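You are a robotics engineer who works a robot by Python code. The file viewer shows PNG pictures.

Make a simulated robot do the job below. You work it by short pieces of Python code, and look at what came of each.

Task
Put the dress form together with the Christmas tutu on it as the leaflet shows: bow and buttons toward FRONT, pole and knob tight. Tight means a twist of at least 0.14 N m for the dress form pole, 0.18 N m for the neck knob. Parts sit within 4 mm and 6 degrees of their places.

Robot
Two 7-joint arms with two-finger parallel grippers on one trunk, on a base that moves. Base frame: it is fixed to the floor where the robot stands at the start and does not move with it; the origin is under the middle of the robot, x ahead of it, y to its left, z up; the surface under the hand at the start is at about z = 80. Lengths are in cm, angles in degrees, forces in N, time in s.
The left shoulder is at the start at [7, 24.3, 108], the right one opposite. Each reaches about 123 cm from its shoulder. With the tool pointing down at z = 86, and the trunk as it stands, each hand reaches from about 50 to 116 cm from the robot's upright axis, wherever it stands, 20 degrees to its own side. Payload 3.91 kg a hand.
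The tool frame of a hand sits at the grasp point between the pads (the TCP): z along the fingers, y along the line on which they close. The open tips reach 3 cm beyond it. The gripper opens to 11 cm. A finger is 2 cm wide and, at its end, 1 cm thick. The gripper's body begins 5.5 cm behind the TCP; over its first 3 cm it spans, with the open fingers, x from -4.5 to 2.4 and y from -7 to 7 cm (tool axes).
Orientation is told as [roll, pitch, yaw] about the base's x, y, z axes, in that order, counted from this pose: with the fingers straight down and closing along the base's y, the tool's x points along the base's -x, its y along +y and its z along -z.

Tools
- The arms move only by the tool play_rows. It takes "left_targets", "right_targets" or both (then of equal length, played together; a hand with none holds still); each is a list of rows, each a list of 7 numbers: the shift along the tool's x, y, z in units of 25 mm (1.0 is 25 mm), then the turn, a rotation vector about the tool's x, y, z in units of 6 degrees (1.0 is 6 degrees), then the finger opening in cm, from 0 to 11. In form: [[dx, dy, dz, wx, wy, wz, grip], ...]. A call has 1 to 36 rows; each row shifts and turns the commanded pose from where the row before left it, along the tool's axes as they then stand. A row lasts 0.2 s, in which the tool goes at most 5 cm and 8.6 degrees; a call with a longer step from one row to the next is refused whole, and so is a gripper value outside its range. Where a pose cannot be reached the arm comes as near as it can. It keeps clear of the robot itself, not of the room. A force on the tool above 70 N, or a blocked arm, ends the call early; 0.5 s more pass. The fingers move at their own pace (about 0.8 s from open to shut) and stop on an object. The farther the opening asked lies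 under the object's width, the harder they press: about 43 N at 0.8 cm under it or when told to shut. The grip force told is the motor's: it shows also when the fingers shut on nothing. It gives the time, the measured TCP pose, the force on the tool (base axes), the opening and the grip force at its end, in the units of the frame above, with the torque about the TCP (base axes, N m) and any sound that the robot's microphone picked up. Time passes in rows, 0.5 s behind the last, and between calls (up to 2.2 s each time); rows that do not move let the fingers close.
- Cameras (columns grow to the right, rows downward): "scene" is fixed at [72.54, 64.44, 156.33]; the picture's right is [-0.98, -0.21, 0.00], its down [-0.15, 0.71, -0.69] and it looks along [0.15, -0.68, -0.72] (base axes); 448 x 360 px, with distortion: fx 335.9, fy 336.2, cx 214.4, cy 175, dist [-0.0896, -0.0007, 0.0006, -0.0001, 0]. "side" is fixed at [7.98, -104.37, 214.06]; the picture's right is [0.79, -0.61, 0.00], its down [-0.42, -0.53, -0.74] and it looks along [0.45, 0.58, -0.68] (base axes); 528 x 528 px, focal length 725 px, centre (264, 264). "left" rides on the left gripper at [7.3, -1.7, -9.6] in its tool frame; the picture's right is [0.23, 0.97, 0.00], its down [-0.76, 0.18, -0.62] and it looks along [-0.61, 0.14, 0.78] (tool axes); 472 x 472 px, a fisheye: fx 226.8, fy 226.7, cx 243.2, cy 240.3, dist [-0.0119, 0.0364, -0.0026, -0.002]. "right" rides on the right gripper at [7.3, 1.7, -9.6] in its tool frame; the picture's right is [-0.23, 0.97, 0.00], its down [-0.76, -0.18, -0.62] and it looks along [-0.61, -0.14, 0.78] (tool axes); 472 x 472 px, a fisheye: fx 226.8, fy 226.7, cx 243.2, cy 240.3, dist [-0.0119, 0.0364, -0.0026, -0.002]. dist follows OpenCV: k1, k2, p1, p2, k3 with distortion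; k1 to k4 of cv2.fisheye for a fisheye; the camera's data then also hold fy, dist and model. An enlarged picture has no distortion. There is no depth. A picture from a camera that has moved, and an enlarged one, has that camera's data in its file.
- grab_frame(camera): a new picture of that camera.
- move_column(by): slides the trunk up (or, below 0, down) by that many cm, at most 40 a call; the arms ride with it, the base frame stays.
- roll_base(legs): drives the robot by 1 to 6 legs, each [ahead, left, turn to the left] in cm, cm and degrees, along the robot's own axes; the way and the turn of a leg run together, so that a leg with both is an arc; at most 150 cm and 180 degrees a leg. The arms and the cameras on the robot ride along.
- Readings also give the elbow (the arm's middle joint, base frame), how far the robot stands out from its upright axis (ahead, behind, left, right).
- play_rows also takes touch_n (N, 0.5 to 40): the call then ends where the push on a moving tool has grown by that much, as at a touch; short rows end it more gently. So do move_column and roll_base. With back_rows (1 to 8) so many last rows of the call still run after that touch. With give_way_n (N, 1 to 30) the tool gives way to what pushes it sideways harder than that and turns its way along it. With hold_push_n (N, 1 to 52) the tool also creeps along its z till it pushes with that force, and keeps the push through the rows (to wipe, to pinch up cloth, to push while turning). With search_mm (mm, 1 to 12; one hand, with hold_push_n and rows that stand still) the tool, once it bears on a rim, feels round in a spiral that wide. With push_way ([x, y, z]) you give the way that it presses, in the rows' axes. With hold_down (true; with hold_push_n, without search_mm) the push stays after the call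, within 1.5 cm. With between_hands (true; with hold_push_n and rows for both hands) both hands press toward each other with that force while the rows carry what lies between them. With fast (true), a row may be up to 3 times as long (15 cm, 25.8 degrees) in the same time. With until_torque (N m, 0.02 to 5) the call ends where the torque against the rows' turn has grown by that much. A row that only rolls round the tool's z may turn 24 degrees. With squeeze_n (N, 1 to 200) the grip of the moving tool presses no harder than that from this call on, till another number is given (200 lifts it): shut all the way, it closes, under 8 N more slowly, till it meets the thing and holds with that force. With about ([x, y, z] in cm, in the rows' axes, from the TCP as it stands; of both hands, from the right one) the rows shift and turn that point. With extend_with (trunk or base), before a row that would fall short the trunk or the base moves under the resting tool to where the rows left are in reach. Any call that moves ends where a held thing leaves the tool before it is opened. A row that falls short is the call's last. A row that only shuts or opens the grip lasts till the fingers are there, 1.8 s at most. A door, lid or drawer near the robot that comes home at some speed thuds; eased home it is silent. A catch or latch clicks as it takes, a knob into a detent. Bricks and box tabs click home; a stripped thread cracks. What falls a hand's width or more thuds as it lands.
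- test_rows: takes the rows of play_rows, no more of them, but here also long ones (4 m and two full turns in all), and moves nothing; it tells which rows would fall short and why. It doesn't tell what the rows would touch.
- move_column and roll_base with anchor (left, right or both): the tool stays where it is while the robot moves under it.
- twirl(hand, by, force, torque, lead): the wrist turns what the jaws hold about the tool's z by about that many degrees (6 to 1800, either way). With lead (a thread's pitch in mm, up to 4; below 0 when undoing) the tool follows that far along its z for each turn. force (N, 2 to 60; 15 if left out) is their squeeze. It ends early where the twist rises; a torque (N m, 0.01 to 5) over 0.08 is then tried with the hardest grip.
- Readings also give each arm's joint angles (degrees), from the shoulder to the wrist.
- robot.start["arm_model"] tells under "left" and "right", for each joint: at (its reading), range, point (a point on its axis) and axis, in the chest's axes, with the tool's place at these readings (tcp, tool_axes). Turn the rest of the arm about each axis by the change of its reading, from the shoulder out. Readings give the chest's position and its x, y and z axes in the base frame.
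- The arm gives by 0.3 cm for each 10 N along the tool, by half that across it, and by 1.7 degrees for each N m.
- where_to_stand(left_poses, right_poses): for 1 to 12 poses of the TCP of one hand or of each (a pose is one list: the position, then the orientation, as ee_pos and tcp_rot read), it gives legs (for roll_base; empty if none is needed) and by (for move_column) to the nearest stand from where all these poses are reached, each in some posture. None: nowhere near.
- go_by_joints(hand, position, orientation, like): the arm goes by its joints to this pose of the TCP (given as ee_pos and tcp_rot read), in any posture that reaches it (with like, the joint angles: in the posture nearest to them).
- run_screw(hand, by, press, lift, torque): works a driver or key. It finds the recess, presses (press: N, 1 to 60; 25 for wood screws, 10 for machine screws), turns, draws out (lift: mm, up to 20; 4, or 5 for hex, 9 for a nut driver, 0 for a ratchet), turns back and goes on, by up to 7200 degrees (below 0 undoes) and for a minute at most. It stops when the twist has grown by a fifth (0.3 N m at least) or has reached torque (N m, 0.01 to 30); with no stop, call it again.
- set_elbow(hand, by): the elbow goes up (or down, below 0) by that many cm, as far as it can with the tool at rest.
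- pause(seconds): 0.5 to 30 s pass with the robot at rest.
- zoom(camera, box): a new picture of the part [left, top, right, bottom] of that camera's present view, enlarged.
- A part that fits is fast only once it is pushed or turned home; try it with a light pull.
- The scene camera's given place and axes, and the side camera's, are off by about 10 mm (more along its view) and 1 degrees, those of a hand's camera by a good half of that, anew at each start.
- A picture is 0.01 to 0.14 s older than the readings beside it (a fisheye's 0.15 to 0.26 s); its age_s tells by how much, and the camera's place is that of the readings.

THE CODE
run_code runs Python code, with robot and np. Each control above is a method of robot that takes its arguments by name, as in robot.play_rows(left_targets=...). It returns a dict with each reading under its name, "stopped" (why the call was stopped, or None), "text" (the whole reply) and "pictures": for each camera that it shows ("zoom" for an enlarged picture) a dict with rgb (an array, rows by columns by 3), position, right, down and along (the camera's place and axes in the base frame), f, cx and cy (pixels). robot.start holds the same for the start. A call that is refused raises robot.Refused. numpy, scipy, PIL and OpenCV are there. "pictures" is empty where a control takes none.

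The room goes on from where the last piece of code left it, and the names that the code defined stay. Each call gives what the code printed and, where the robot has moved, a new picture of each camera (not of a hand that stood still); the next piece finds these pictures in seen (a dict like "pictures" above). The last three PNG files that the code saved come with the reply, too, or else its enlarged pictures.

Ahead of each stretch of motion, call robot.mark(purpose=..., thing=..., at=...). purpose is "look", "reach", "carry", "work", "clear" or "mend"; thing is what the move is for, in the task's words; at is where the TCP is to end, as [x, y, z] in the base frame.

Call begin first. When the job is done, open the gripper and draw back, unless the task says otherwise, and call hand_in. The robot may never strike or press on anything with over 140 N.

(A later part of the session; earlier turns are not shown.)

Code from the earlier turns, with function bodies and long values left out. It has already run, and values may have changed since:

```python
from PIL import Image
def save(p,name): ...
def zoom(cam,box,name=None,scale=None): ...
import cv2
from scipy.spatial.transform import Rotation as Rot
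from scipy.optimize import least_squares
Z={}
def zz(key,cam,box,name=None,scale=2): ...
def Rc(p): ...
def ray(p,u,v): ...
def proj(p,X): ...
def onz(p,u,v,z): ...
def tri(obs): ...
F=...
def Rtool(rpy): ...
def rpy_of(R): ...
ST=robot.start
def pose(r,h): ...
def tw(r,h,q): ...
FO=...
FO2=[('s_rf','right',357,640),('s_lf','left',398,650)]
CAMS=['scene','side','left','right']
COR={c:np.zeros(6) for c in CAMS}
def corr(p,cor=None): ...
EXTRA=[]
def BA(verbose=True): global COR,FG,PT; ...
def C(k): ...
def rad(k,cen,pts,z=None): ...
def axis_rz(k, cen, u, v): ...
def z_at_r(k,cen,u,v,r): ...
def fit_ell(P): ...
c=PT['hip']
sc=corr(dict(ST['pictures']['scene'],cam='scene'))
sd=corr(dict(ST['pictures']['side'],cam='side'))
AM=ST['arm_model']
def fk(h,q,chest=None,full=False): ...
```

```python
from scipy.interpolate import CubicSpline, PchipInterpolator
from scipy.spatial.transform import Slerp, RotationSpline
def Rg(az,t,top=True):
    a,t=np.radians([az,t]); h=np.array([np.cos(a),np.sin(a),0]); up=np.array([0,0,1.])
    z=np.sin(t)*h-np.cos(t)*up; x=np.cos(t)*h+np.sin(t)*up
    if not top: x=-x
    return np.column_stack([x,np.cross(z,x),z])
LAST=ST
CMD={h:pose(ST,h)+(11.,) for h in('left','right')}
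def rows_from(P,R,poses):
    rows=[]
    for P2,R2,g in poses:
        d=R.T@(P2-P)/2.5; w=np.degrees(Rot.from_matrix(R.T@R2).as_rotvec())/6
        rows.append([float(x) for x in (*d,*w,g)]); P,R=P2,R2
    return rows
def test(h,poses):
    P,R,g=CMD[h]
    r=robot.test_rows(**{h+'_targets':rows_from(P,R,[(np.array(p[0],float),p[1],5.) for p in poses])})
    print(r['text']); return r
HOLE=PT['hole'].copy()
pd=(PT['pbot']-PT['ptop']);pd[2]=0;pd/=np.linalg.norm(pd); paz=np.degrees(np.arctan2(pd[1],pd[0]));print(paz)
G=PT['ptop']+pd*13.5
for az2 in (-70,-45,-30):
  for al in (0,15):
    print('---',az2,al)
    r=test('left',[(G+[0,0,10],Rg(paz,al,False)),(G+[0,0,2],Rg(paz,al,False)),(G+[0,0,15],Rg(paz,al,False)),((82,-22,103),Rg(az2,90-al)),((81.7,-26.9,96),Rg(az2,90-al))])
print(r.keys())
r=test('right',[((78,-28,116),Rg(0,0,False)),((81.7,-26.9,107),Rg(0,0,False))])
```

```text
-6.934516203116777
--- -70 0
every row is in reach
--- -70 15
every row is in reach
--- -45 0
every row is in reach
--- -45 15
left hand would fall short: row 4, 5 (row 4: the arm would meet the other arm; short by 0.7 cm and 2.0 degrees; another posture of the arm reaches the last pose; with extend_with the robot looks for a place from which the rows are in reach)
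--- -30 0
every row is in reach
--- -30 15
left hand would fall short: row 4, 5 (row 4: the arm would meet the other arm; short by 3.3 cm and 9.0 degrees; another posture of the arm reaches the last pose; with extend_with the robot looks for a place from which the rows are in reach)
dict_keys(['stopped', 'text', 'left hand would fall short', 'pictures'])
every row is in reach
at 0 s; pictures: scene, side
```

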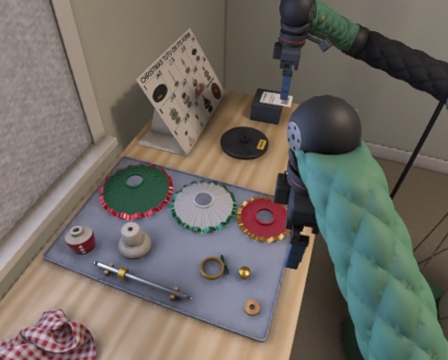

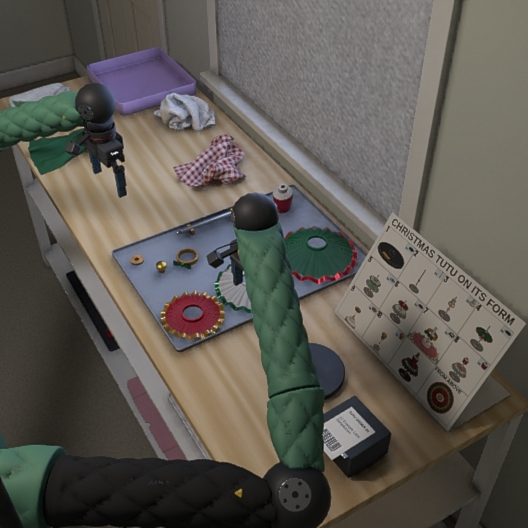

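```python
def chest_of(r):
    cp=np.array(r['chest position'],float); cR=np.array(r['chest axes'],float).T
    E=Rot.from_euler('y',0.58,degrees=True).as_matrix()
    return E@cp,E@cR
def ik(h,P,R,q0,ch,it=30):
    q=np.array(q0,float); lo,hi=np.array(AM[h]['range']).T
    for _ in range(it):
        p,r=fk(h,q,ch); e=np.r_[P-p,20*Rot.from_matrix(R@r.T).as_rotvec()]
        if np.linalg.norm(e)<.02: break
        J=np.zeros((6,7))
        for i in range(7):
            dq=q.copy();dq[i]+=.1;p2,r2=fk(h,dq,ch);J[:,i]=np.r_[p2-p,20*Rot.from_matrix(r2@r.T).as_rotvec()]/.1
        W=np.ones(7)
        for _2 in range(3):
            d=W*(J.T@np.linalg.solve((J*W)@J.T+1e-3*np.eye(6),e))
            bad=((q+d>hi+.4)|(q+d<lo-.4))&(W>0)
            if not bad.any(): break
            W[bad]=0
        q=np.clip(q+np.clip(d,-15,15),lo-.4,hi+.4)
    return q,np.linalg.norm(e)
def sim(h,poses,q0=None,n=10,show=True):
    ch=chest_of(LAST); q=np.array(LAST[h+'_joint angles'] if q0 is None else q0,float); P,R=fk(h,q,ch)
    for P2,R2 in [(np.array(p[0],float),p[1]) for p in poses]:
        sl=Slerp([0,1],Rot.from_matrix([R,R2])); m6=999;me=0
        for s in np.linspace(0,1,n+1)[1:]:
            q,e=ik(h,P+(P2-P)*s,sl(s).as_matrix(),q,ch); m6=min(m6,abs(q[5]));me=max(me,e)
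        P,R=P2,R2
        if show: print(P2.round(1),q.round(0),'min|q6|',round(m6),'err',round(me,2),'elbow',fk(h,q,ch,True)[2][3].round(0))
    return q
for az2 in (-90,-45,-30):
  for al in (0,15):
    print('---',az2,al)
    q=sim('left',[(G+[0,0,2],Rg(paz,al,False)),(G+[0,0,15],Rg(paz,al,False)),((81.7,-26.9,96),Rg(az2,90-al)),((81.7,-21,85),Rg(az2,45)),(PT['hip'],Rg(-30,50))])
```

```text
--- -90 0
[97.7 31.  84.2] [  79.   36.  -73.   69. -102.   95. -156.] min|q6| 95 err 0.0 elbow [53. 53. 99.]
[97.7 31.  97.2] [  86.   36.  -71.   68. -100.  103. -156.] min|q6| 96 err 0.01 elbow [ 54.  53. 105.]
[ 81.7 -26.9  96. ] [ 56.   9. -53.  86. -70.  39. -53.] min|q6| 39 err 0.02 elbow [54. 30. 79.]
[ 81.7 -21.   85. ] [ 73.  17. -75.  87. -88.  57. -28.] min|q6| 40 err 0.0 elbow [59. 37. 93.]
[102.9  21.5  88.4] [  74.   41.  -71.   83. -113.   46.   13.] min|q6| 46 err 0.0 elbow [49. 57. 97.]
--- -90 15
[97.7 31.  84.2] [  76.   41.  -71.   79. -110.   83. -152.] min|q6| 83 err 0.0 elbow [50. 57. 98.]
[97.7 31.  97.2] [  83.   41.  -69.   78. -106.   91. -152.] min|q6| 84 err 0.01 elbow [ 51.  57. 104.]
[ 81.7 -26.9  96. ] [ 60.   9. -54.  86. -85.  49. -38.] min|q6| 49 err 0.02 elbow [56. 30. 83.]
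[ 81.7 -21.   85. ] [ 67.  15. -67.  87. -94.  63. -28.] min|q6| 50 err 0.0 elbow [57. 35. 88.]
[102.9  21.5  88.4] [  66.   39.  -59.   83. -118.   52.    9.] min|q6| 52 err 0.0 elbow [49. 56. 92.]
--- -45 0
[97.7 31.  84.2] [  79.   36.  -73.   69. -102.   95. -156.] min|q6| 95 err 0.0 elbow [53. 53. 99.]
[97.7 31.  97.2] [  86.   36.  -71.   68. -100.  103. -156.] min|q6| 96 err 0.01 elbow [ 54.  53. 105.]
[ 81.7 -26.9  96. ] [  30.  -15.  -29.  101. -162.   44.  -11.] min|q6| 35 err 0.02 elbow [36.  8. 64.]
[ 81.7 -21.   85. ] [  36.  -11.  -29.   98. -164.   89.   -5.] min|q6| 49 err 0.0 elbow [41. 12. 67.]
[102.9  21.5  88.4] [  46.    8.   -5.   83. -149.   81.  -20.] min|q6| 81 err 0.0 elbow [49. 32. 73.]
--- -45 15
[97.7 31.  84.2] [  76.   41.  -71.   79. -110.   83. -152.] min|q6| 83 err 0.0 elbow [50. 57. 98.]
[97.7 31.  97.2] [  83.   41.  -69.   78. -106.   91. -152.] min|q6| 84 err 0.01 elbow [ 51.  57. 104.]
[ 81.7 -26.9  96. ] [  47.    1.  -47.  101. -161.   56.   20.] min|q6| 53 err 0.02 elbow [49. 23. 73.]
[ 81.7 -21.   85. ] [  50.    6.  -50.   98. -147.   78.   17.] min|q6| 58 err 0.0 elbow [51. 27. 75.]
[102.9  21.5  88.4] [  53.   28.  -32.   83. -130.   67.   -2.] min|q6| 67 err 0.0 elbow [49. 48. 80.]
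--- -30 0
[97.7 31.  84.2] [  79.   36.  -73.   69. -102.   95. -156.] min|q6| 95 err 0.0 elbow [53. 53. 99.]
[97.7 31.  97.2] [  86.   36.  -71.   68. -100.  103. -156.] min|q6| 96 err 0.01 elbow [ 54.  53. 105.]
[ 81.7 -26.9  96. ] [  33.  -10.  -33.  101. -164.   41.   -2.] min|q6| 40 err 5.04 elbow [39. 13. 65.]
[ 81.7 -21.   85. ] [ 116.    2. -131.   98. -129.   35.   99.] min|q6| 35 err 4.99 elbow [ 58.  23. 129.]
[102.9  21.5  88.4] [ 115.   32. -140.   83.  -81.   10.   23.] min|q6| 5 err 0.01 elbow [ 52.  51. 125.]
--- -30 15
[97.7 31.  84.2] [  76.   41.  -71.   79. -110.   83. -152.] min|q6| 83 err 0.0 elbow [50. 57. 98.]
[97.7 31.  97.2] [  83.   41.  -69.   78. -106.   91. -152.] min|q6| 84 err 0.01 elbow [ 51.  57. 104.]
[ 81.7 -26.9  96. ] [ 116.    1. -125.  101. -163.   52.  123.] min|q6| 52 err 0.58 elbow [ 58.  23. 130.]
[ 81.7 -21.   85. ] [ 121.   -3. -138.   98. -131.   29.  108.] min|q6| 29 err 0.01 elbow [ 56.  19. 133.]
[102.9  21.5  88.4] [ 115.   32. -140.   83.  -81.   10.   23.] min|q6| 6 err 0.02 elbow [ 52.  51. 125.]
at 0 s; pictures: none, as the robot has not moved
```

```python
def path(P0,R0_,g0,wps,v=3.6,w=6.8,n=None,nmin=3):
    Ps=[P0]+[np.array(p[0],float) for p in wps]; Rs=[R0_]+[p[1] for p in wps]; gs=[g0]
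    for p in wps: gs.append(p[2] if len(p)>2 and p[2] is not None else gs[-1])
    ang=lambda A,B: np.degrees(np.linalg.norm(Rot.from_matrix(A.T@B).as_rotvec()))
    L=np.r_[0,np.cumsum([max(np.linalg.norm(Ps[i+1]-Ps[i])/v,ang(Rs[i],Rs[i+1])/w,1e-3) for i in range(len(wps))])]
    fp=PchipInterpolator(L,np.array(Ps)); sl=Slerp(L,Rot.from_matrix(Rs))
    N=n or max(nmin,int(np.ceil(L[-1]+3)))
    while True:
        k=np.arange(N)+.5; ramp=min(3.,N/2); sp=np.minimum(1,np.minimum(k,N-k)/ramp); s=np.clip(np.cumsum(sp)/sp.sum()*L[-1],0,L[-1])
        out=[(fp(x),sl(x).as_matrix(),float(np.interp(x,L,gs))) for x in s]
        pr=[(P0,R0_,g0)]+out
        if all(np.linalg.norm(b[0]-a[0])<4.9 and ang(a[1],b[1])<8.4 for a,b in zip(pr,pr[1:])): return out
        N+=1
def show(r,hands=('left','right')):
    print('t',r.get('time'),'stopped:',r.get('stopped'))
    for h in hands:
        if h+'_ee_pos' not in r: continue
        P,R=pose(r,h); e=P-CMD[h][0]; er=np.degrees(Rot.from_matrix(R@CMD[h][1].T).as_rotvec())
        print(h,'pos',P,'err',e.round(2),er.round(1),'F',r[h+'_wrist_force'],'T',r[h+'_torque'],'open',r[h+'_opening'],'grip',r[h+'_grip_force'],'\n   q',r[h+'_joint angles'],'elbow',r[h+'_elbow'])
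    ex={k:v for k,v in r.items() if not k.startswith(('left_','right_')) and k not in('text','pictures','time','stopped','stands out','chest axes','trunk travel left (down, up)')}
    print(ex)
def play(seq,quiet=False,**kw):
    global LAST
    N=max(len(s) for s in seq.values()); args={}
    for h in seq: seq[h]=list(seq[h])+[seq[h][-1]]*(N-len(seq[h]))
    for i in range(0,N,36):
        args={h+'_targets':rows_from(*CMD[h][:2],seq[h][i:i+36]) for h in seq}
        r=robot.play_rows(**args,**kw); LAST=r
        for h in seq:
            CMD[h]=seq[h][i:i+36][-1]
            if r['stopped'] or kw.get('hold_push_n') or kw.get('give_way_n'): CMD[h]=pose(r,h)+(CMD[h][2],)
        if r['stopped']: break
    if not quiet: show(r,tuple(seq))
    return r
def go(h,wps,v=3.6,w=6.8,n=None,hold=0,**kw):
    s=path(*CMD[h],wps,v,w,n); s+= [s[-1]]*hold
    return play({h:s},**kw)
def go2(wl,wr,v=3.6,w=6.8,**kw):
    n=max(len(path(*CMD['left'],wl,v,w)),len(path(*CMD['right'],wr,v,w)))
    return play({'left':path(*CMD['left'],wl,v,w,n),'right':path(*CMD['right'],wr,v,w,n)},**kw)
def grip(h,g,n=1,**kw):
    P,R,_=CMD[h]; return play({h:[(P,R,g)]*n},**kw)
def look(key,cam,X,half,name=None,scale=2):
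    # enlarge around the world point X, half = half width in camera pixels
    p0=dict(robot.grab_frame(camera=cam)['pictures'][cam],cam=cam); H,W=p0['rgb'].shape[:2]
    u,v=proj(corr(p0),X); hv=half*H/W
    u=min(max(u,half),W-half); v=min(max(v,hv),H-hv)
    p=zz(key,cam,[int(round(x)) for x in (u-half,v-hv,u+half,v+hv)],name,scale); p['state']=LAST; return p
RP=Rg(paz,15,False); GP=G.copy(); GP[2]=82.24
TP=GP-RP[:,2]*2.1; print(TP)
robot.mark(purpose='reach',thing='dress form pole',at=[float(x) for x in TP])
r=robot.move_column(by=10); LAST=r
for h in CMD: CMD[h]=(CMD[h][0]+[0,0,10],)+CMD[h][1:]
show(r)
r=go('left',[(TP-RP[:,2]*7,RP,3.2)])
look('l1','left',GP,110,'a.png')
```

```text
[97.167 31.034 84.268]
t 1.7 stopped: None
left pos [ 66.08  29.81 122.32] err [ 0.03 -0.07 -0.13] [-0.1  0.1  0. ] F [0.3, 0.1, -0.2] T [0.01, 0.01, -0.02] open 11.0 grip 0.1 
   q [90.5, 55.8, -62.1, 114.2, -77.7, 115.3, -118.9] elbow [40.06, 67.42, 119.81]
right pos [ 70.92 -21.21 120.32] err [ 0.04  0.08 -0.13] [0.  0.1 0. ] F [0.2, -0.4, 0.0] T [-0.01, 0.0, 0.0] open 10.98 grip 0.0 
   q [88.0, 45.4, -62.1, 109.0, -82.7, 115.4, -115.2] elbow [47.15, -60.4, 118.03]
{'robot x, y, heading': [-0.08, -0.12, -0.1], 'chest position': [1.08, -0.04, 117.72]}
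t 6.3 stopped: None
left pos [95.29 31.01 91.27] err [-0.08 -0.24  0.24] [ 0.1 -0.  -0. ] F [0.4, -0.1, 1.1] T [0.04, 0.04, 0.03] open 3.21 grip 0.0 
   q [79.8, 44.4, -82.6, 83.0, -105.6, 76.2, -147.7] elbow [47.64, 59.47, 111.49]
{"left joints allow a turn about the tool's z of": [20.0, -330.0], 'robot x, y, heading': [-0.08, -0.12, -0.1], 'chest position': [1.34, 0.03, 118.4]}
at 6 s; pictures: scene, right, left, side, a.png
```

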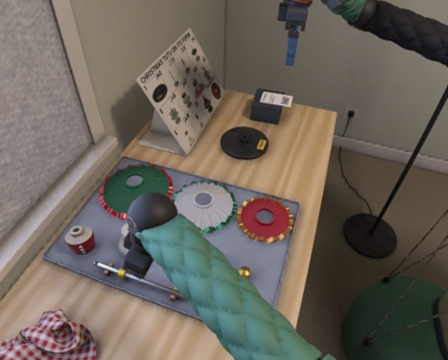

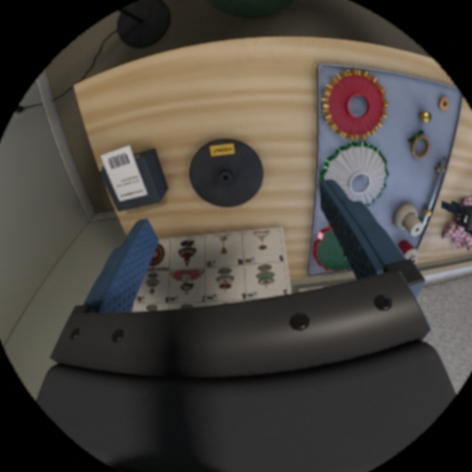

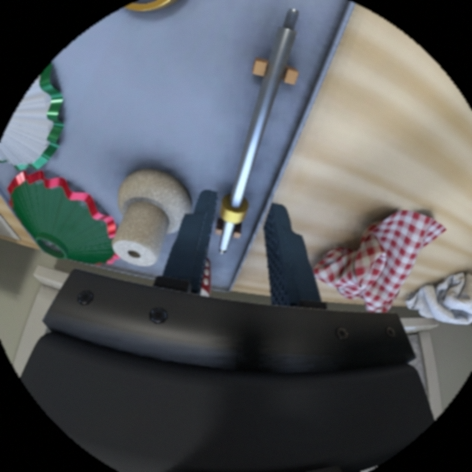

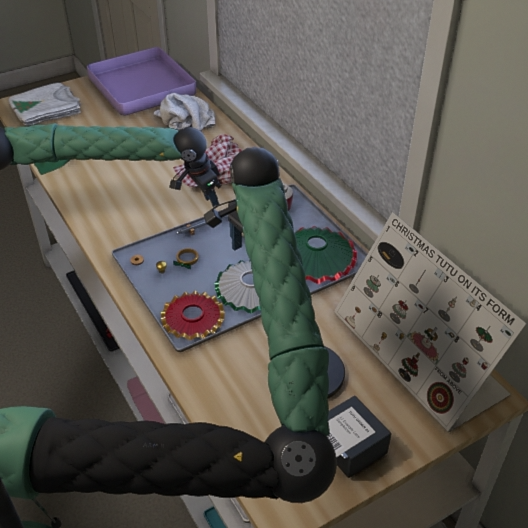

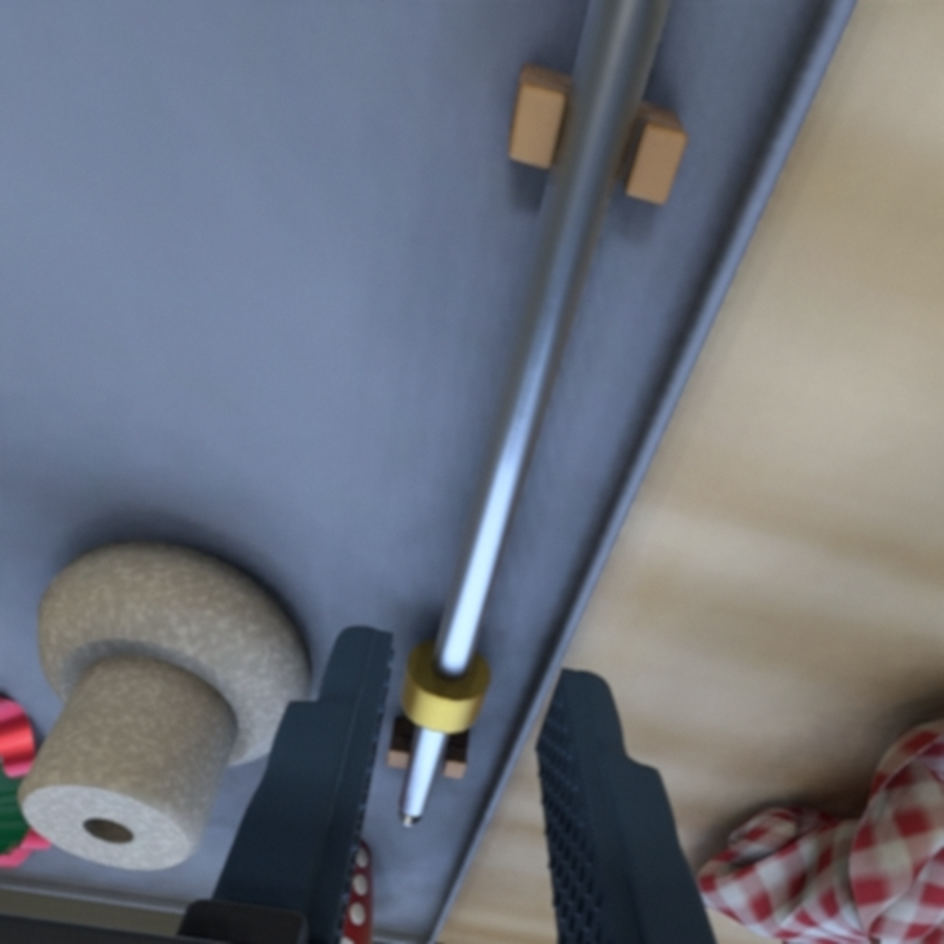

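```python
r=robot.grab_frame(camera='left'); print([k for k in r if k!='pictures'], r['text'])
CAMT={}
for h in ['left','right']:
    P,R=pose(ST,h); p=ST['pictures'][h]; CAMT[h]=(R.T@(p['position']-P), Rc(p)@R)
def tcp_from_pic(p):
    t,M=CAMT[p['cam']]; R=Rc(p).T@M; return np.array(p['position'])-R@t,R
P,R=tcp_from_pic(Z['l1']); print(P,P-CMD['left'][0],np.degrees(Rot.from_matrix(R@CMD['left'][1].T).as_rotvec()))
print('pred',proj(C('l1'),PT['hip']),proj(C('l1'),PT['pbot']))
look('l2','left',PT['ptop'],35,'a.png'); print(proj(C('l2'),PT['ptop']))
look('r2','right',PT['hole'],45,'b.png'); print(proj(C('r2'),[PT[k] for k in('hole','lab_a','lab_b','lab_c','lab_d')]))
look('r3','right',PT['white'],85,'c.png'); print(proj(C('r3'),[PT[k] for k in('white','red','green','hip','bod','sash','cap')]))
```

```text
['stopped', 'text', 'taken'] taken
[95.411 31.203 91.223] [ 0.042 -0.05   0.193] [ 0.221  0.149 -0.05 ]
pred [104.069 827.824] [408.983 822.303]
[459.877 195.695]
[[486.316 512.605]
 [569.92  259.462]
 [556.732 152.381]
 [324.314 176.966]
 [342.969 282.599]]
[[312.334 577.488]
 [357.142 246.93 ]
 [276.3   830.011]
 [582.791 739.289]
 [565.844 861.231]
 [657.889 382.413]
 [922.108  87.618]]
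at 6 s; pictures: a.png, b.png, c.png
```

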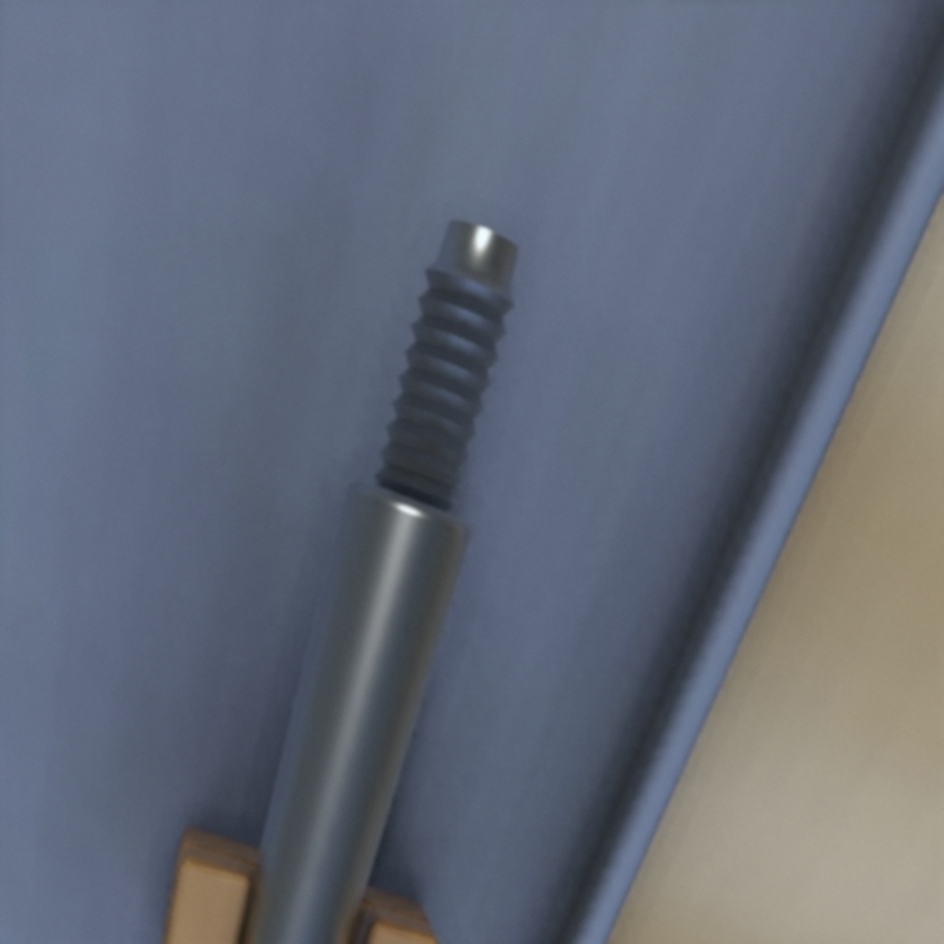

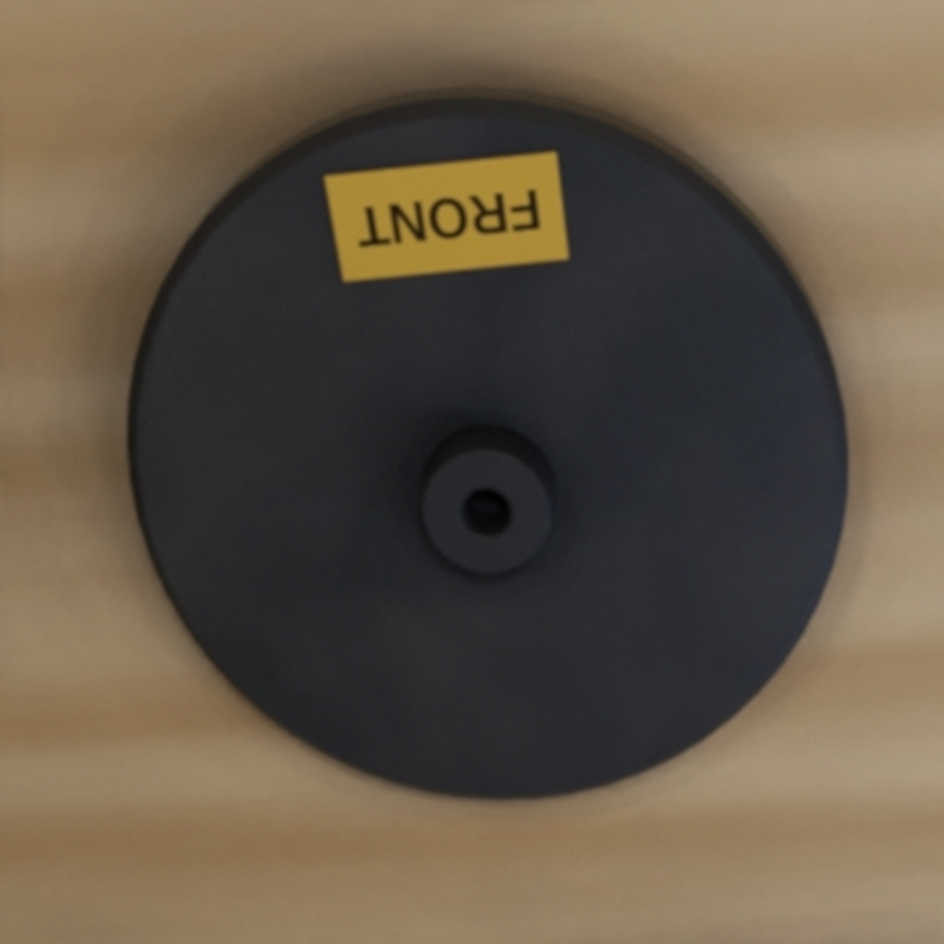

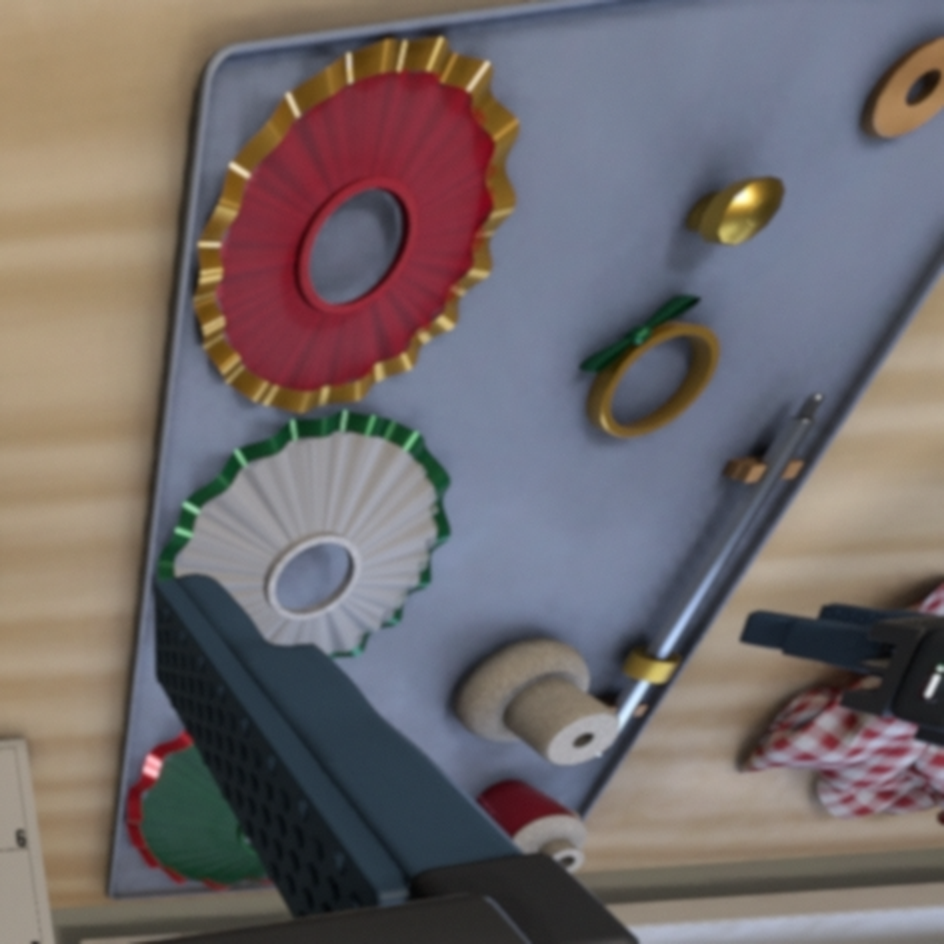

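```python
F['hip']+=[('l1',108,830),('r3',584,740)];F['pbot']+=[('l1',409,825)]
F['hole']+=[('r2',487,511)];F['lab_a']+=[('r2',569,259)];F['lab_b']+=[('r2',556,151)];F['lab_c']+=[('r2',324,175)];F['lab_d']+=[('r2',343,283)]
F['white']+=[('r3',313,576)];F['red']+=[('r3',357,246)];F['bod']+=[('r3',567,860)];F['sash']+=[('r3',659,381)];F['cap']+=[('r3',922,87)]
Z['l2h']=dict(Z['l2'],s=Z['l2']['s']/4)
F['ptop']+=[('l2h',484/4,236/4)]
BA()
pd=(PT['pbot']-PT['ptop']);pd[2]=0;pd/=np.linalg.norm(pd); paz=np.degrees(np.arctan2(pd[1],pd[0]));print(paz)
GP=PT['ptop']+pd*13.5; RP=Rg(paz,15,False); TP=GP-RP[:,2]*2.1; print(TP)
print('pitch',np.linalg.norm(onz(C('l2'),427,272,82.24)-onz(C('l2'),376,477,82.24))/8)
```

```text
cost 28.98964542362893 fg [0.958 0.13  2.93 ]
scene [ 0.482 -0.183 -0.524 -0.957  0.298  0.578]
side [-0.425  0.031 -0.61   0.313 -0.253 -0.345]
left [ 0.294 -0.041  0.29   0.355  0.574 -0.398]
right [ 0.685 -0.111  0.469 -0.179 -0.304 -0.32 ]
hole [ 81.81  -26.932  83.034]
lab_a [ 77.088 -23.753  81.894]
lab_b [ 74.874 -23.464  81.898]
lab_c [ 74.206 -28.45   81.898]
lab_d [ 76.422 -28.766  81.899]
cap [70.46  31.26  81.322]
knob [73.595 23.578 83.798]
sash [81.698 23.492 81.788]
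bowknot [78.868 21.756 81.355]
hip [103.041  21.596  88.484]
bod [116.542  24.887  88.108]
ptop [84.426 32.724 82.238]
pbot [110.92   29.442  82.239]
green [110.228   2.797  85.423]
white [88.728  3.972 83.59 ]
red [70.661  4.748 82.229]
trayRN [61.465 -2.509 81.418]
trayLN [66.773 38.005 81.489]
boxlab1 [ 79.036 -43.755  87.592]
[('red', 's_wr', array([ 4.1, -1.8])), ('trayRN', 'd_red', array([ 4.3, -1.2])), ('trayRN', 'l_red', array([ 0.5, -4.1])), ('trayLN', 'l_small', array([0.1, 5.6]))]
-7.06237443729979
[97.284 31.131 84.266]
pitch 0.1254075133210999
at 6 s; pictures: none, as the robot has not moved
```

```python
r=go('left',[(TP,RP,3.2)],v=1.5,touch_n=8)
if not r['stopped']:
    r=grip('left',0,n=1)
look('l3','left',GP,110,'a.png')
look('s3','scene',GP,45,'b.png')
```

```text
t 9.8 stopped: None
left pos [97.13 30.93 84.46] err [-0.15 -0.2   0.19] [ 0.2 -0.   0.1] F [-0.1, 0.4, -0.4] T [-0.01, 0.02, 0.01] open 3.21 grip 0.3 
   q [76.3, 41.8, -83.7, 77.7, -107.4, 71.6, -149.5] elbow [48.46, 57.36, 108.68]
{"left joints allow a turn about the tool's z of": [20.0, -350.0], 'robot x, y, heading': [-0.08, -0.12, -0.1], 'chest position': [1.35, 0.02, 118.4]}
t 10.3 stopped: None
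left pos [97.07 30.98 84.5 ] err [-0.21 -0.15  0.23] [0.2 0.1 0. ] F [-0.1, 1.3, 0.7] T [0.05, 0.0, -0.04] open 1.11 grip 43.1 
   q [76.3, 41.8, -83.7, 77.7, -107.4, 71.7, -149.6] elbow [48.46, 57.36, 108.68]
{"left joints allow a turn about the tool's z of": [20.0, -350.0], 'robot x, y, heading': [-0.08, -0.12, -0.1], 'chest position': [1.36, 0.04, 118.4]}
at 10 s; pictures: scene, left, side, a.png, b.png
```

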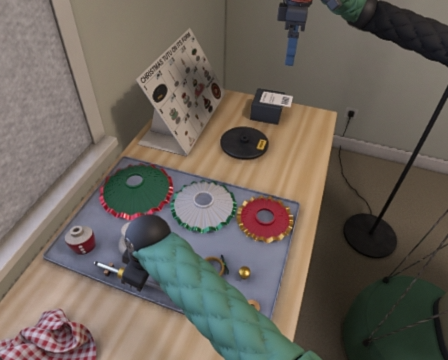

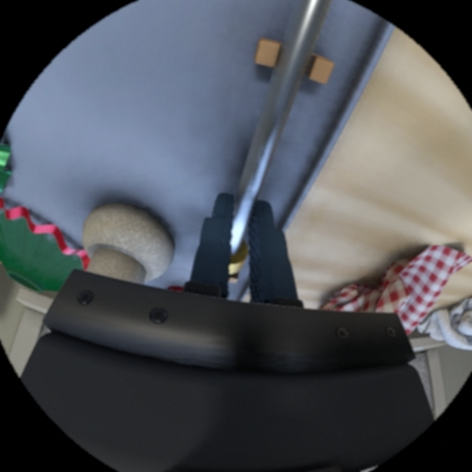

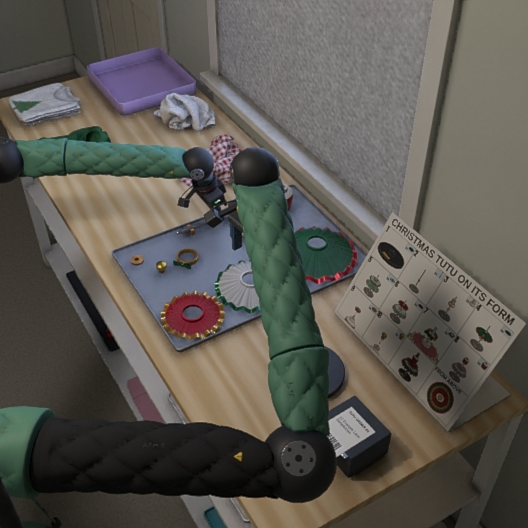

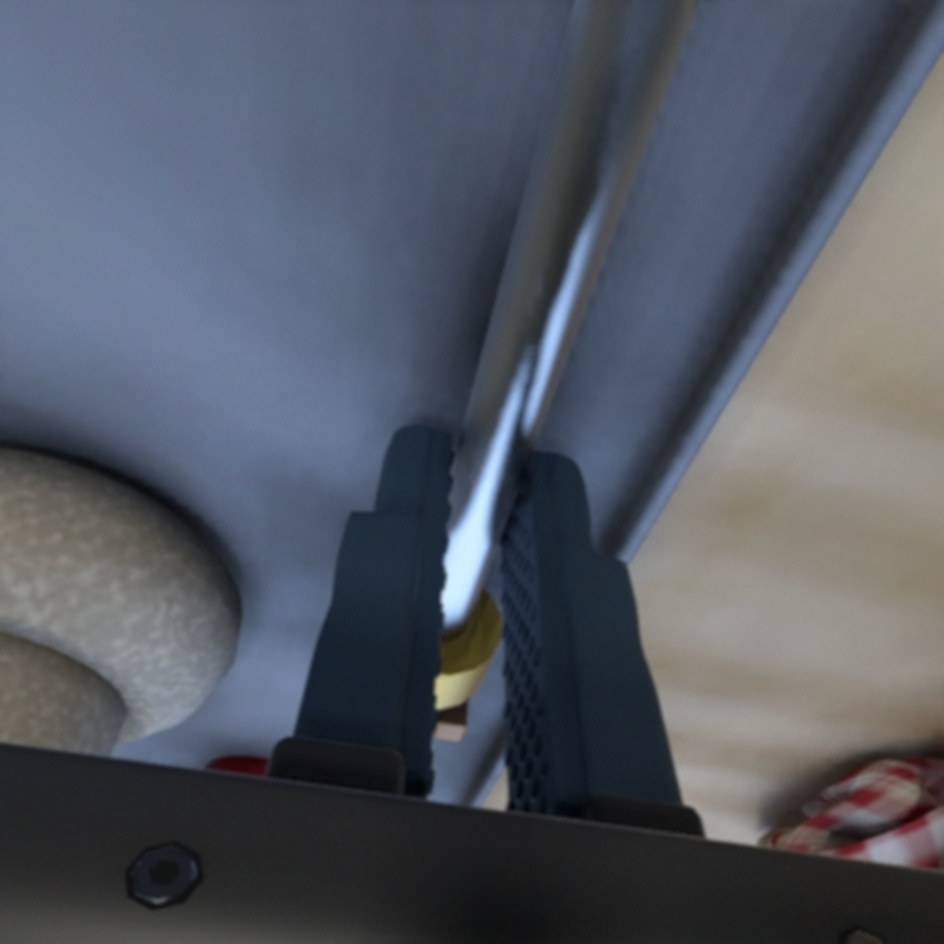

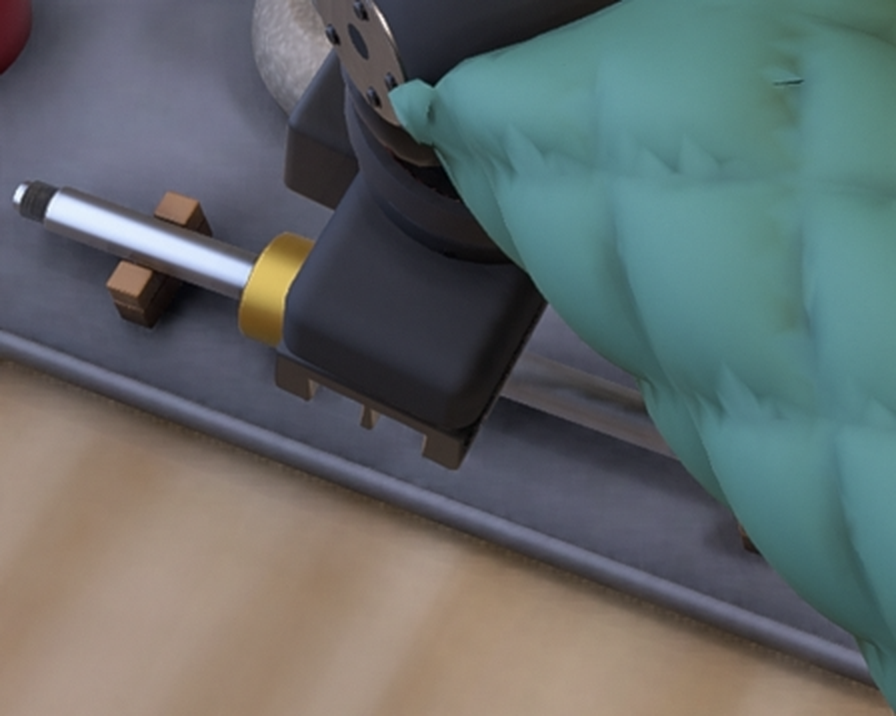

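```python
P,R=tcp_from_pic(Z['l3']); print('pic pose',P,rpy_of(R)); P2,R2=pose(LAST,'left'); print(P2,rpy_of(R2))
P=(P+P2)/2
tb=R2.T@(PT['pbot']-P); tt=R2.T@(PT['ptop']-P); print(tb,tt); tb[1]=tt[1]=0
HOLE=PT['hole'].copy()
al=np.degrees(np.arctan2((tb-tt)[2],-(tb-tt)[0])); print(al)
RU=Rg(-80,90-al)
T1=HOLE+[0,0,1.5]-RU@tb; print(T1)
sl=Slerp([0,1],Rot.from_matrix([RP,RU]))
wps=[(TP+[0,0,5],RP,0),(TP+[-2,-4,15],sl(.15).as_matrix(),0),((87,3,105),sl(.7).as_matrix(),0),(T1+[0.5,5,4],RU,0),(T1,RU,0)]
s=path(*CMD['left'],wps); print(len(s))
for p,Rr,g in s[::2]: print(p.round(0),(p+Rr@tb).round(0),(p+Rr@tt).round(0))
print(robot.test_rows(left_targets=rows_from(*CMD['left'][:2],s))['text'])
q=sim('left',wps)
```

```text
pic pose [97.177 31.19  84.508] [  0.246 -14.784  -7.091]
[97.07 30.98 84.5 ] [  0.2 -14.9  -7.1]
[-12.844   0.054   5.762] [12.955  0.061 -1.102]
14.897986241288915
[ 81.416 -24.701  98.428]
27
[97. 31. 85.] [111.  29.  83.] [85. 33. 83.]
[97. 31. 89.] [111.  29.  87.] [85. 33. 87.]
[96. 29. 97.] [110.  29.  93.] [83. 28. 96.]
[ 95.  26. 100.] [108.  27.  95.] [ 82.  23. 101.]
[ 93.  22. 102.] [105.  24.  95.] [ 81.  18. 105.]
[ 92.  18. 103.] [102.  20.  94.] [ 81.  13. 108.]
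[ 90.  13. 104.] [99. 16. 94.] [ 81.   8. 111.]
[ 89.   8. 105.] [96. 11. 93.] [ 81.   2. 113.]
[ 87.   3. 105.] [92.  5. 92.] [ 81.  -3. 115.]
[ 85.  -3. 105.] [89. -3. 91.] [ 81.  -8. 116.]
[ 84. -11. 104.] [ 86. -11.  90.] [ 82. -15. 116.]
[ 82. -18. 103.] [ 83. -19.  89.] [ 82. -20. 116.]
[ 82. -23. 100.] [ 82. -25.  86.] [ 82. -25. 113.]
[ 81. -25.  98.] [ 82. -27.  85.] [ 82. -27. 111.]
every row is in reach
[97.3 31.1 89.3] [  79.   43.  -83.   79. -106.   75. -150.] min|q6| 72 err 0.0 elbow [ 50.  58. 110.]
[95.3 27.1 99.3] [  83.   41.  -77.   79.  -92.   85. -137.] min|q6| 76 err 0.01 elbow [ 51.  57. 113.]
[ 87.   3. 105.] [ 73.  35. -65.  88. -66.  66. -74.] min|q6| 66 err 0.0 elbow [ 53.  52. 106.]
[ 81.9 -19.7 102.4] [ 69.  24. -73.  95. -81.  27. -29.] min|q6| 27 err 0.01 elbow [ 56.  43. 101.]
[ 81.4 -24.7  98.4] [ 68.  19. -76.  92. -84.  24. -28.] min|q6| 24 err 0.01 elbow [57. 39. 99.]
at 10 s; pictures: scene, side
```

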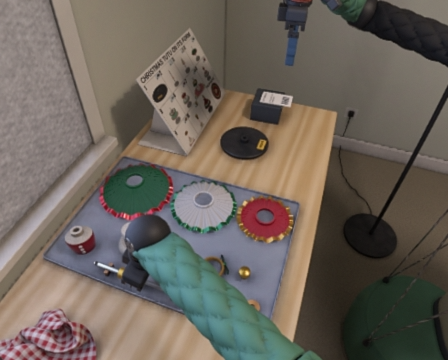

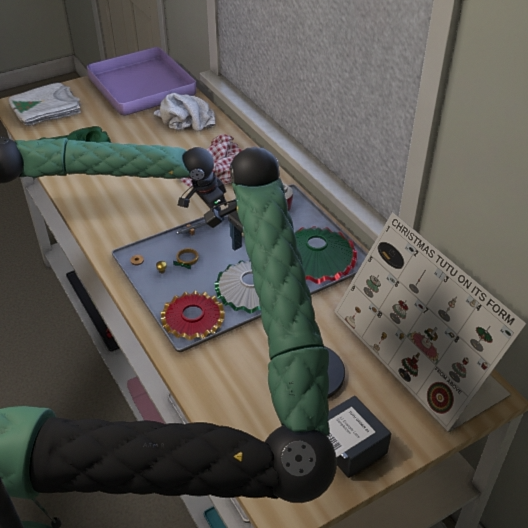

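```python
robot.mark(purpose='carry',thing='dress form pole',at=[float(x) for x in T1-[0,0,2]])
r=play({'left':s})
look('r4','right',HOLE+[0,0,2],30,'a.png'); print(proj(C('r4'),[HOLE,tw(LAST,'left',tb)]), tw(LAST,'left',tb),tw(LAST,'left',tt))
look('s4','scene',HOLE+[0,0,14],65,'b.png'); print(proj(C('s4'),[HOLE,tw(LAST,'left',tb),tw(LAST,'left',tt)]))
look('d4','side',HOLE+[0,0,14],65,'c.png'); print(proj(C('d4'),[HOLE,tw(LAST,'left',tb),tw(LAST,'left',tt)]))
```

```text
t 16.9 stopped: None
left pos [ 81.21 -24.83  98.63] err [-0.21 -0.13  0.2 ] [ 0.3  0.  -0. ] F [-0.8, 0.1, -2.4] T [0.04, 0.04, -0.01] open 1.11 grip 43.2 
   q [67.9, 19.0, -75.8, 91.8, -84.3, 24.4, -27.9] elbow [55.81, 38.43, 99.95]
{"left joints allow a turn about the tool's z of": [140.0, -320.0], 'robot x, y, heading': [-0.08, -0.12, -0.1], 'chest position': [1.27, -0.42, 118.51]}
[[495.756 439.568]
 [482.056 472.603]] [ 81.597 -26.988  84.724] [ 81.609 -27.129 111.421]
[[427.176 595.332]
 [433.624 569.669]
 [476.675  79.527]]
[[504.917 861.409]
 [502.962 828.16 ]
 [550.091 150.881]]
at 17 s; pictures: scene, left, side, a.png, b.png, c.png
```

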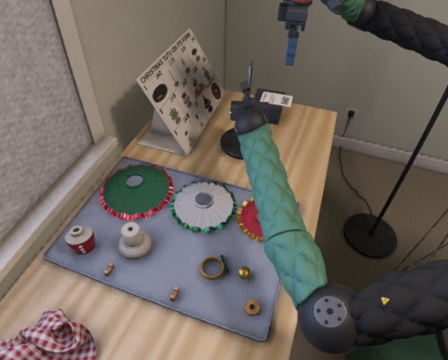

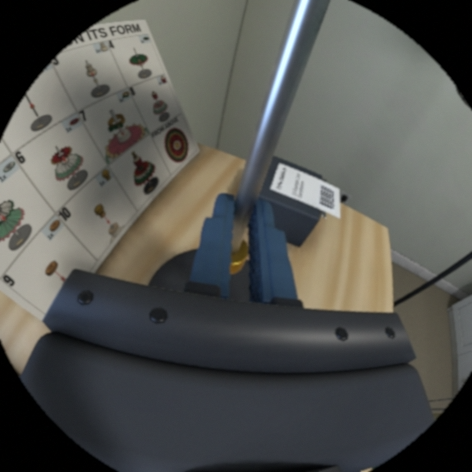

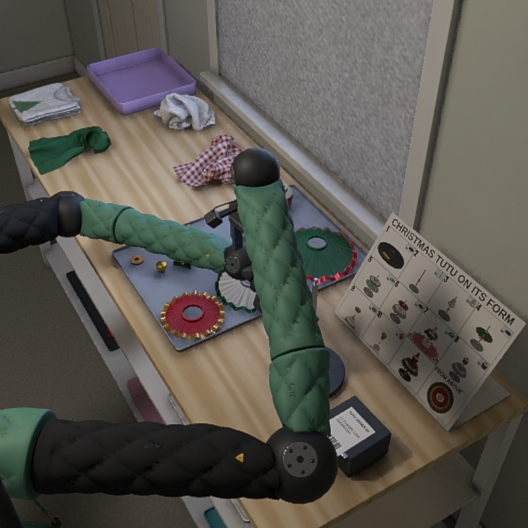

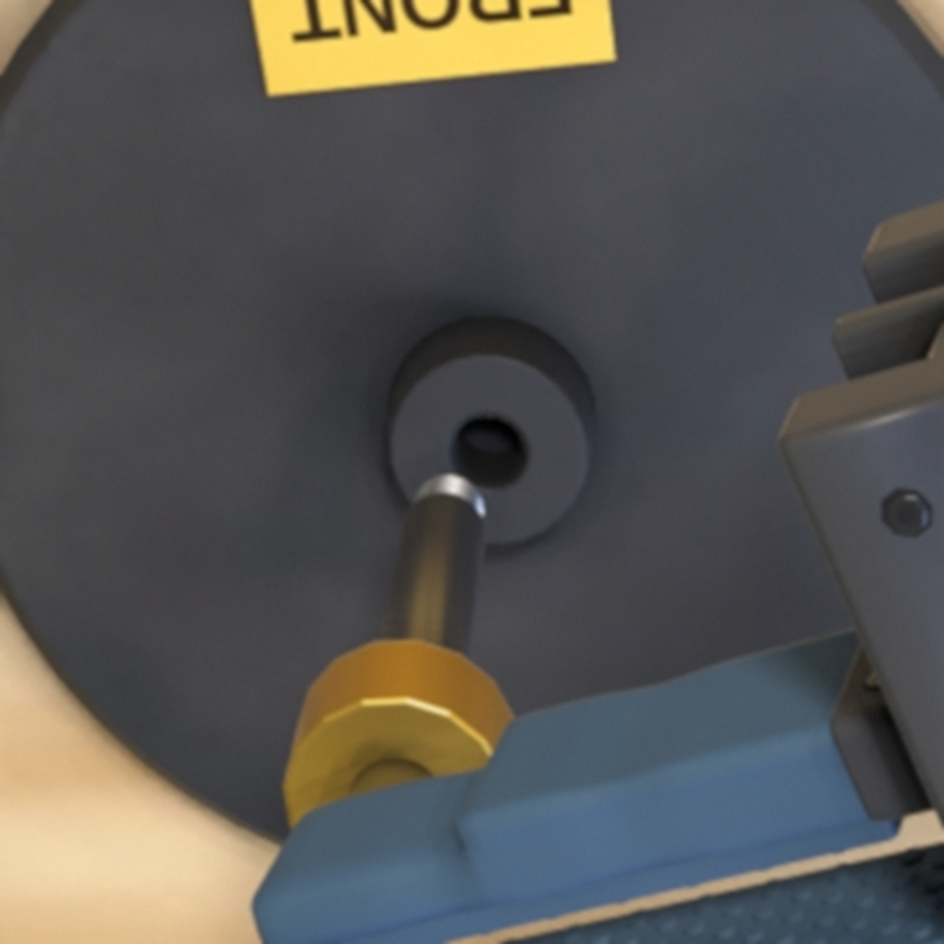

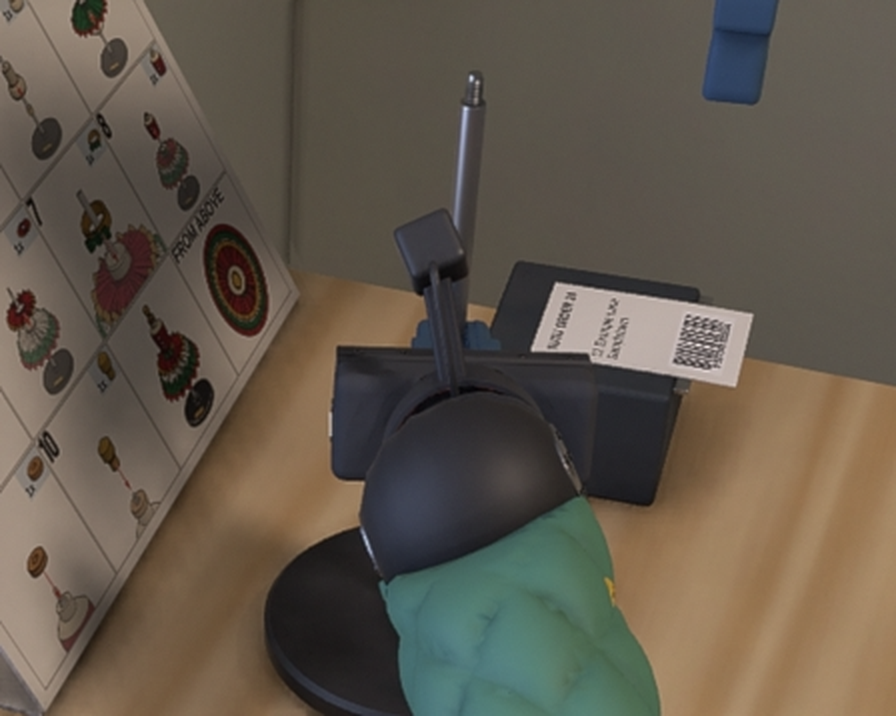

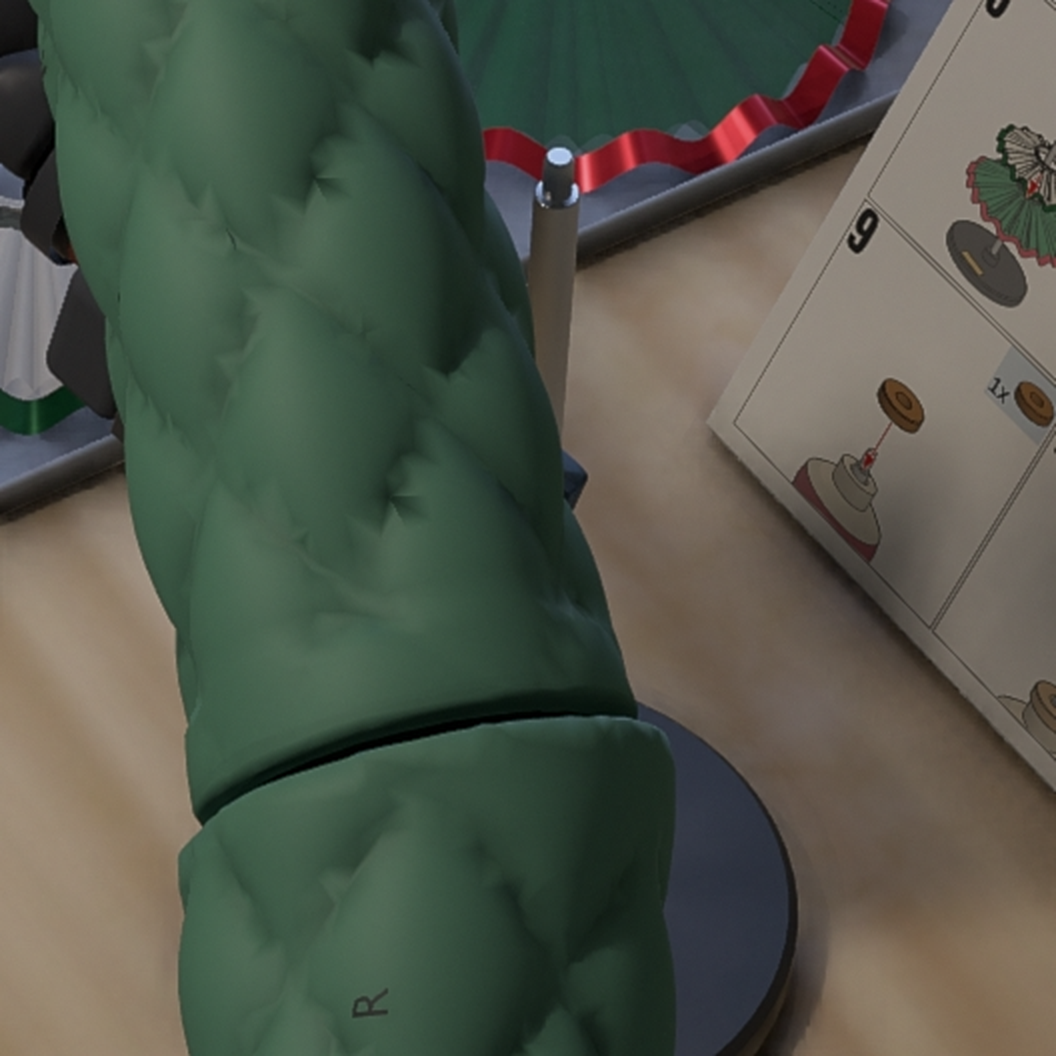

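```python
print(tri([(C('s4'),476,74),(C('d4'),560,156)]), tri([(C('s4'),474,103),(C('d4'),557,192)]))
def overlay(key,circles,name,extra=()):
    p=Z[key]; im=Image.fromarray(p['rgb'].astype(np.uint8)); im=im.resize((int(im.width*p['s']),int(im.height*p['s'])),Image.LANCZOS); a=np.array(im)
    th=np.linspace(0,2*np.pi,48,endpoint=False)
    for c,r_,col in circles:
        pts=proj(C(key),np.array(c)+r_*np.c_[np.cos(th),np.sin(th),0*th])
        for u,v in pts: cv2.circle(a,(int(round(u)),int(round(v))),1,col,-1)
    for X,col in extra:
        u,v=proj(C(key),X); cv2.drawMarker(a,(int(round(u)),int(round(v))),col,cv2.MARKER_CROSS,12,1)
    Image.fromarray(a).save(name)
look('r5','right',HOLE+[0,0,3],18,'a.png')
B=tw(LAST,'left',tb)
overlay('r5',[(HOLE,1.5,(0,255,0)),(HOLE,.56,(0,255,0)),(B,.4,(255,0,0)),(B+[0,0,1.15],.6,(255,0,255)),(B+[0,0,7.3],1.45,(0,255,255)),(B+[0,0,9.0],1.45,(0,255,255))],'b.png')
look('r6','right',tw(LAST,'left',tt),60,'c.png'); print(proj(C('r6'),tw(LAST,'left',tt)))
```

```text
(array([ 81.675, -27.461, 111.49 ]), [0.03, 0.03]) (array([ 81.666, -27.426, 110.184]), [0.0, 0.0])
[501.354 443.529]
at 17 s; pictures: a.png, b.png, c.png
```

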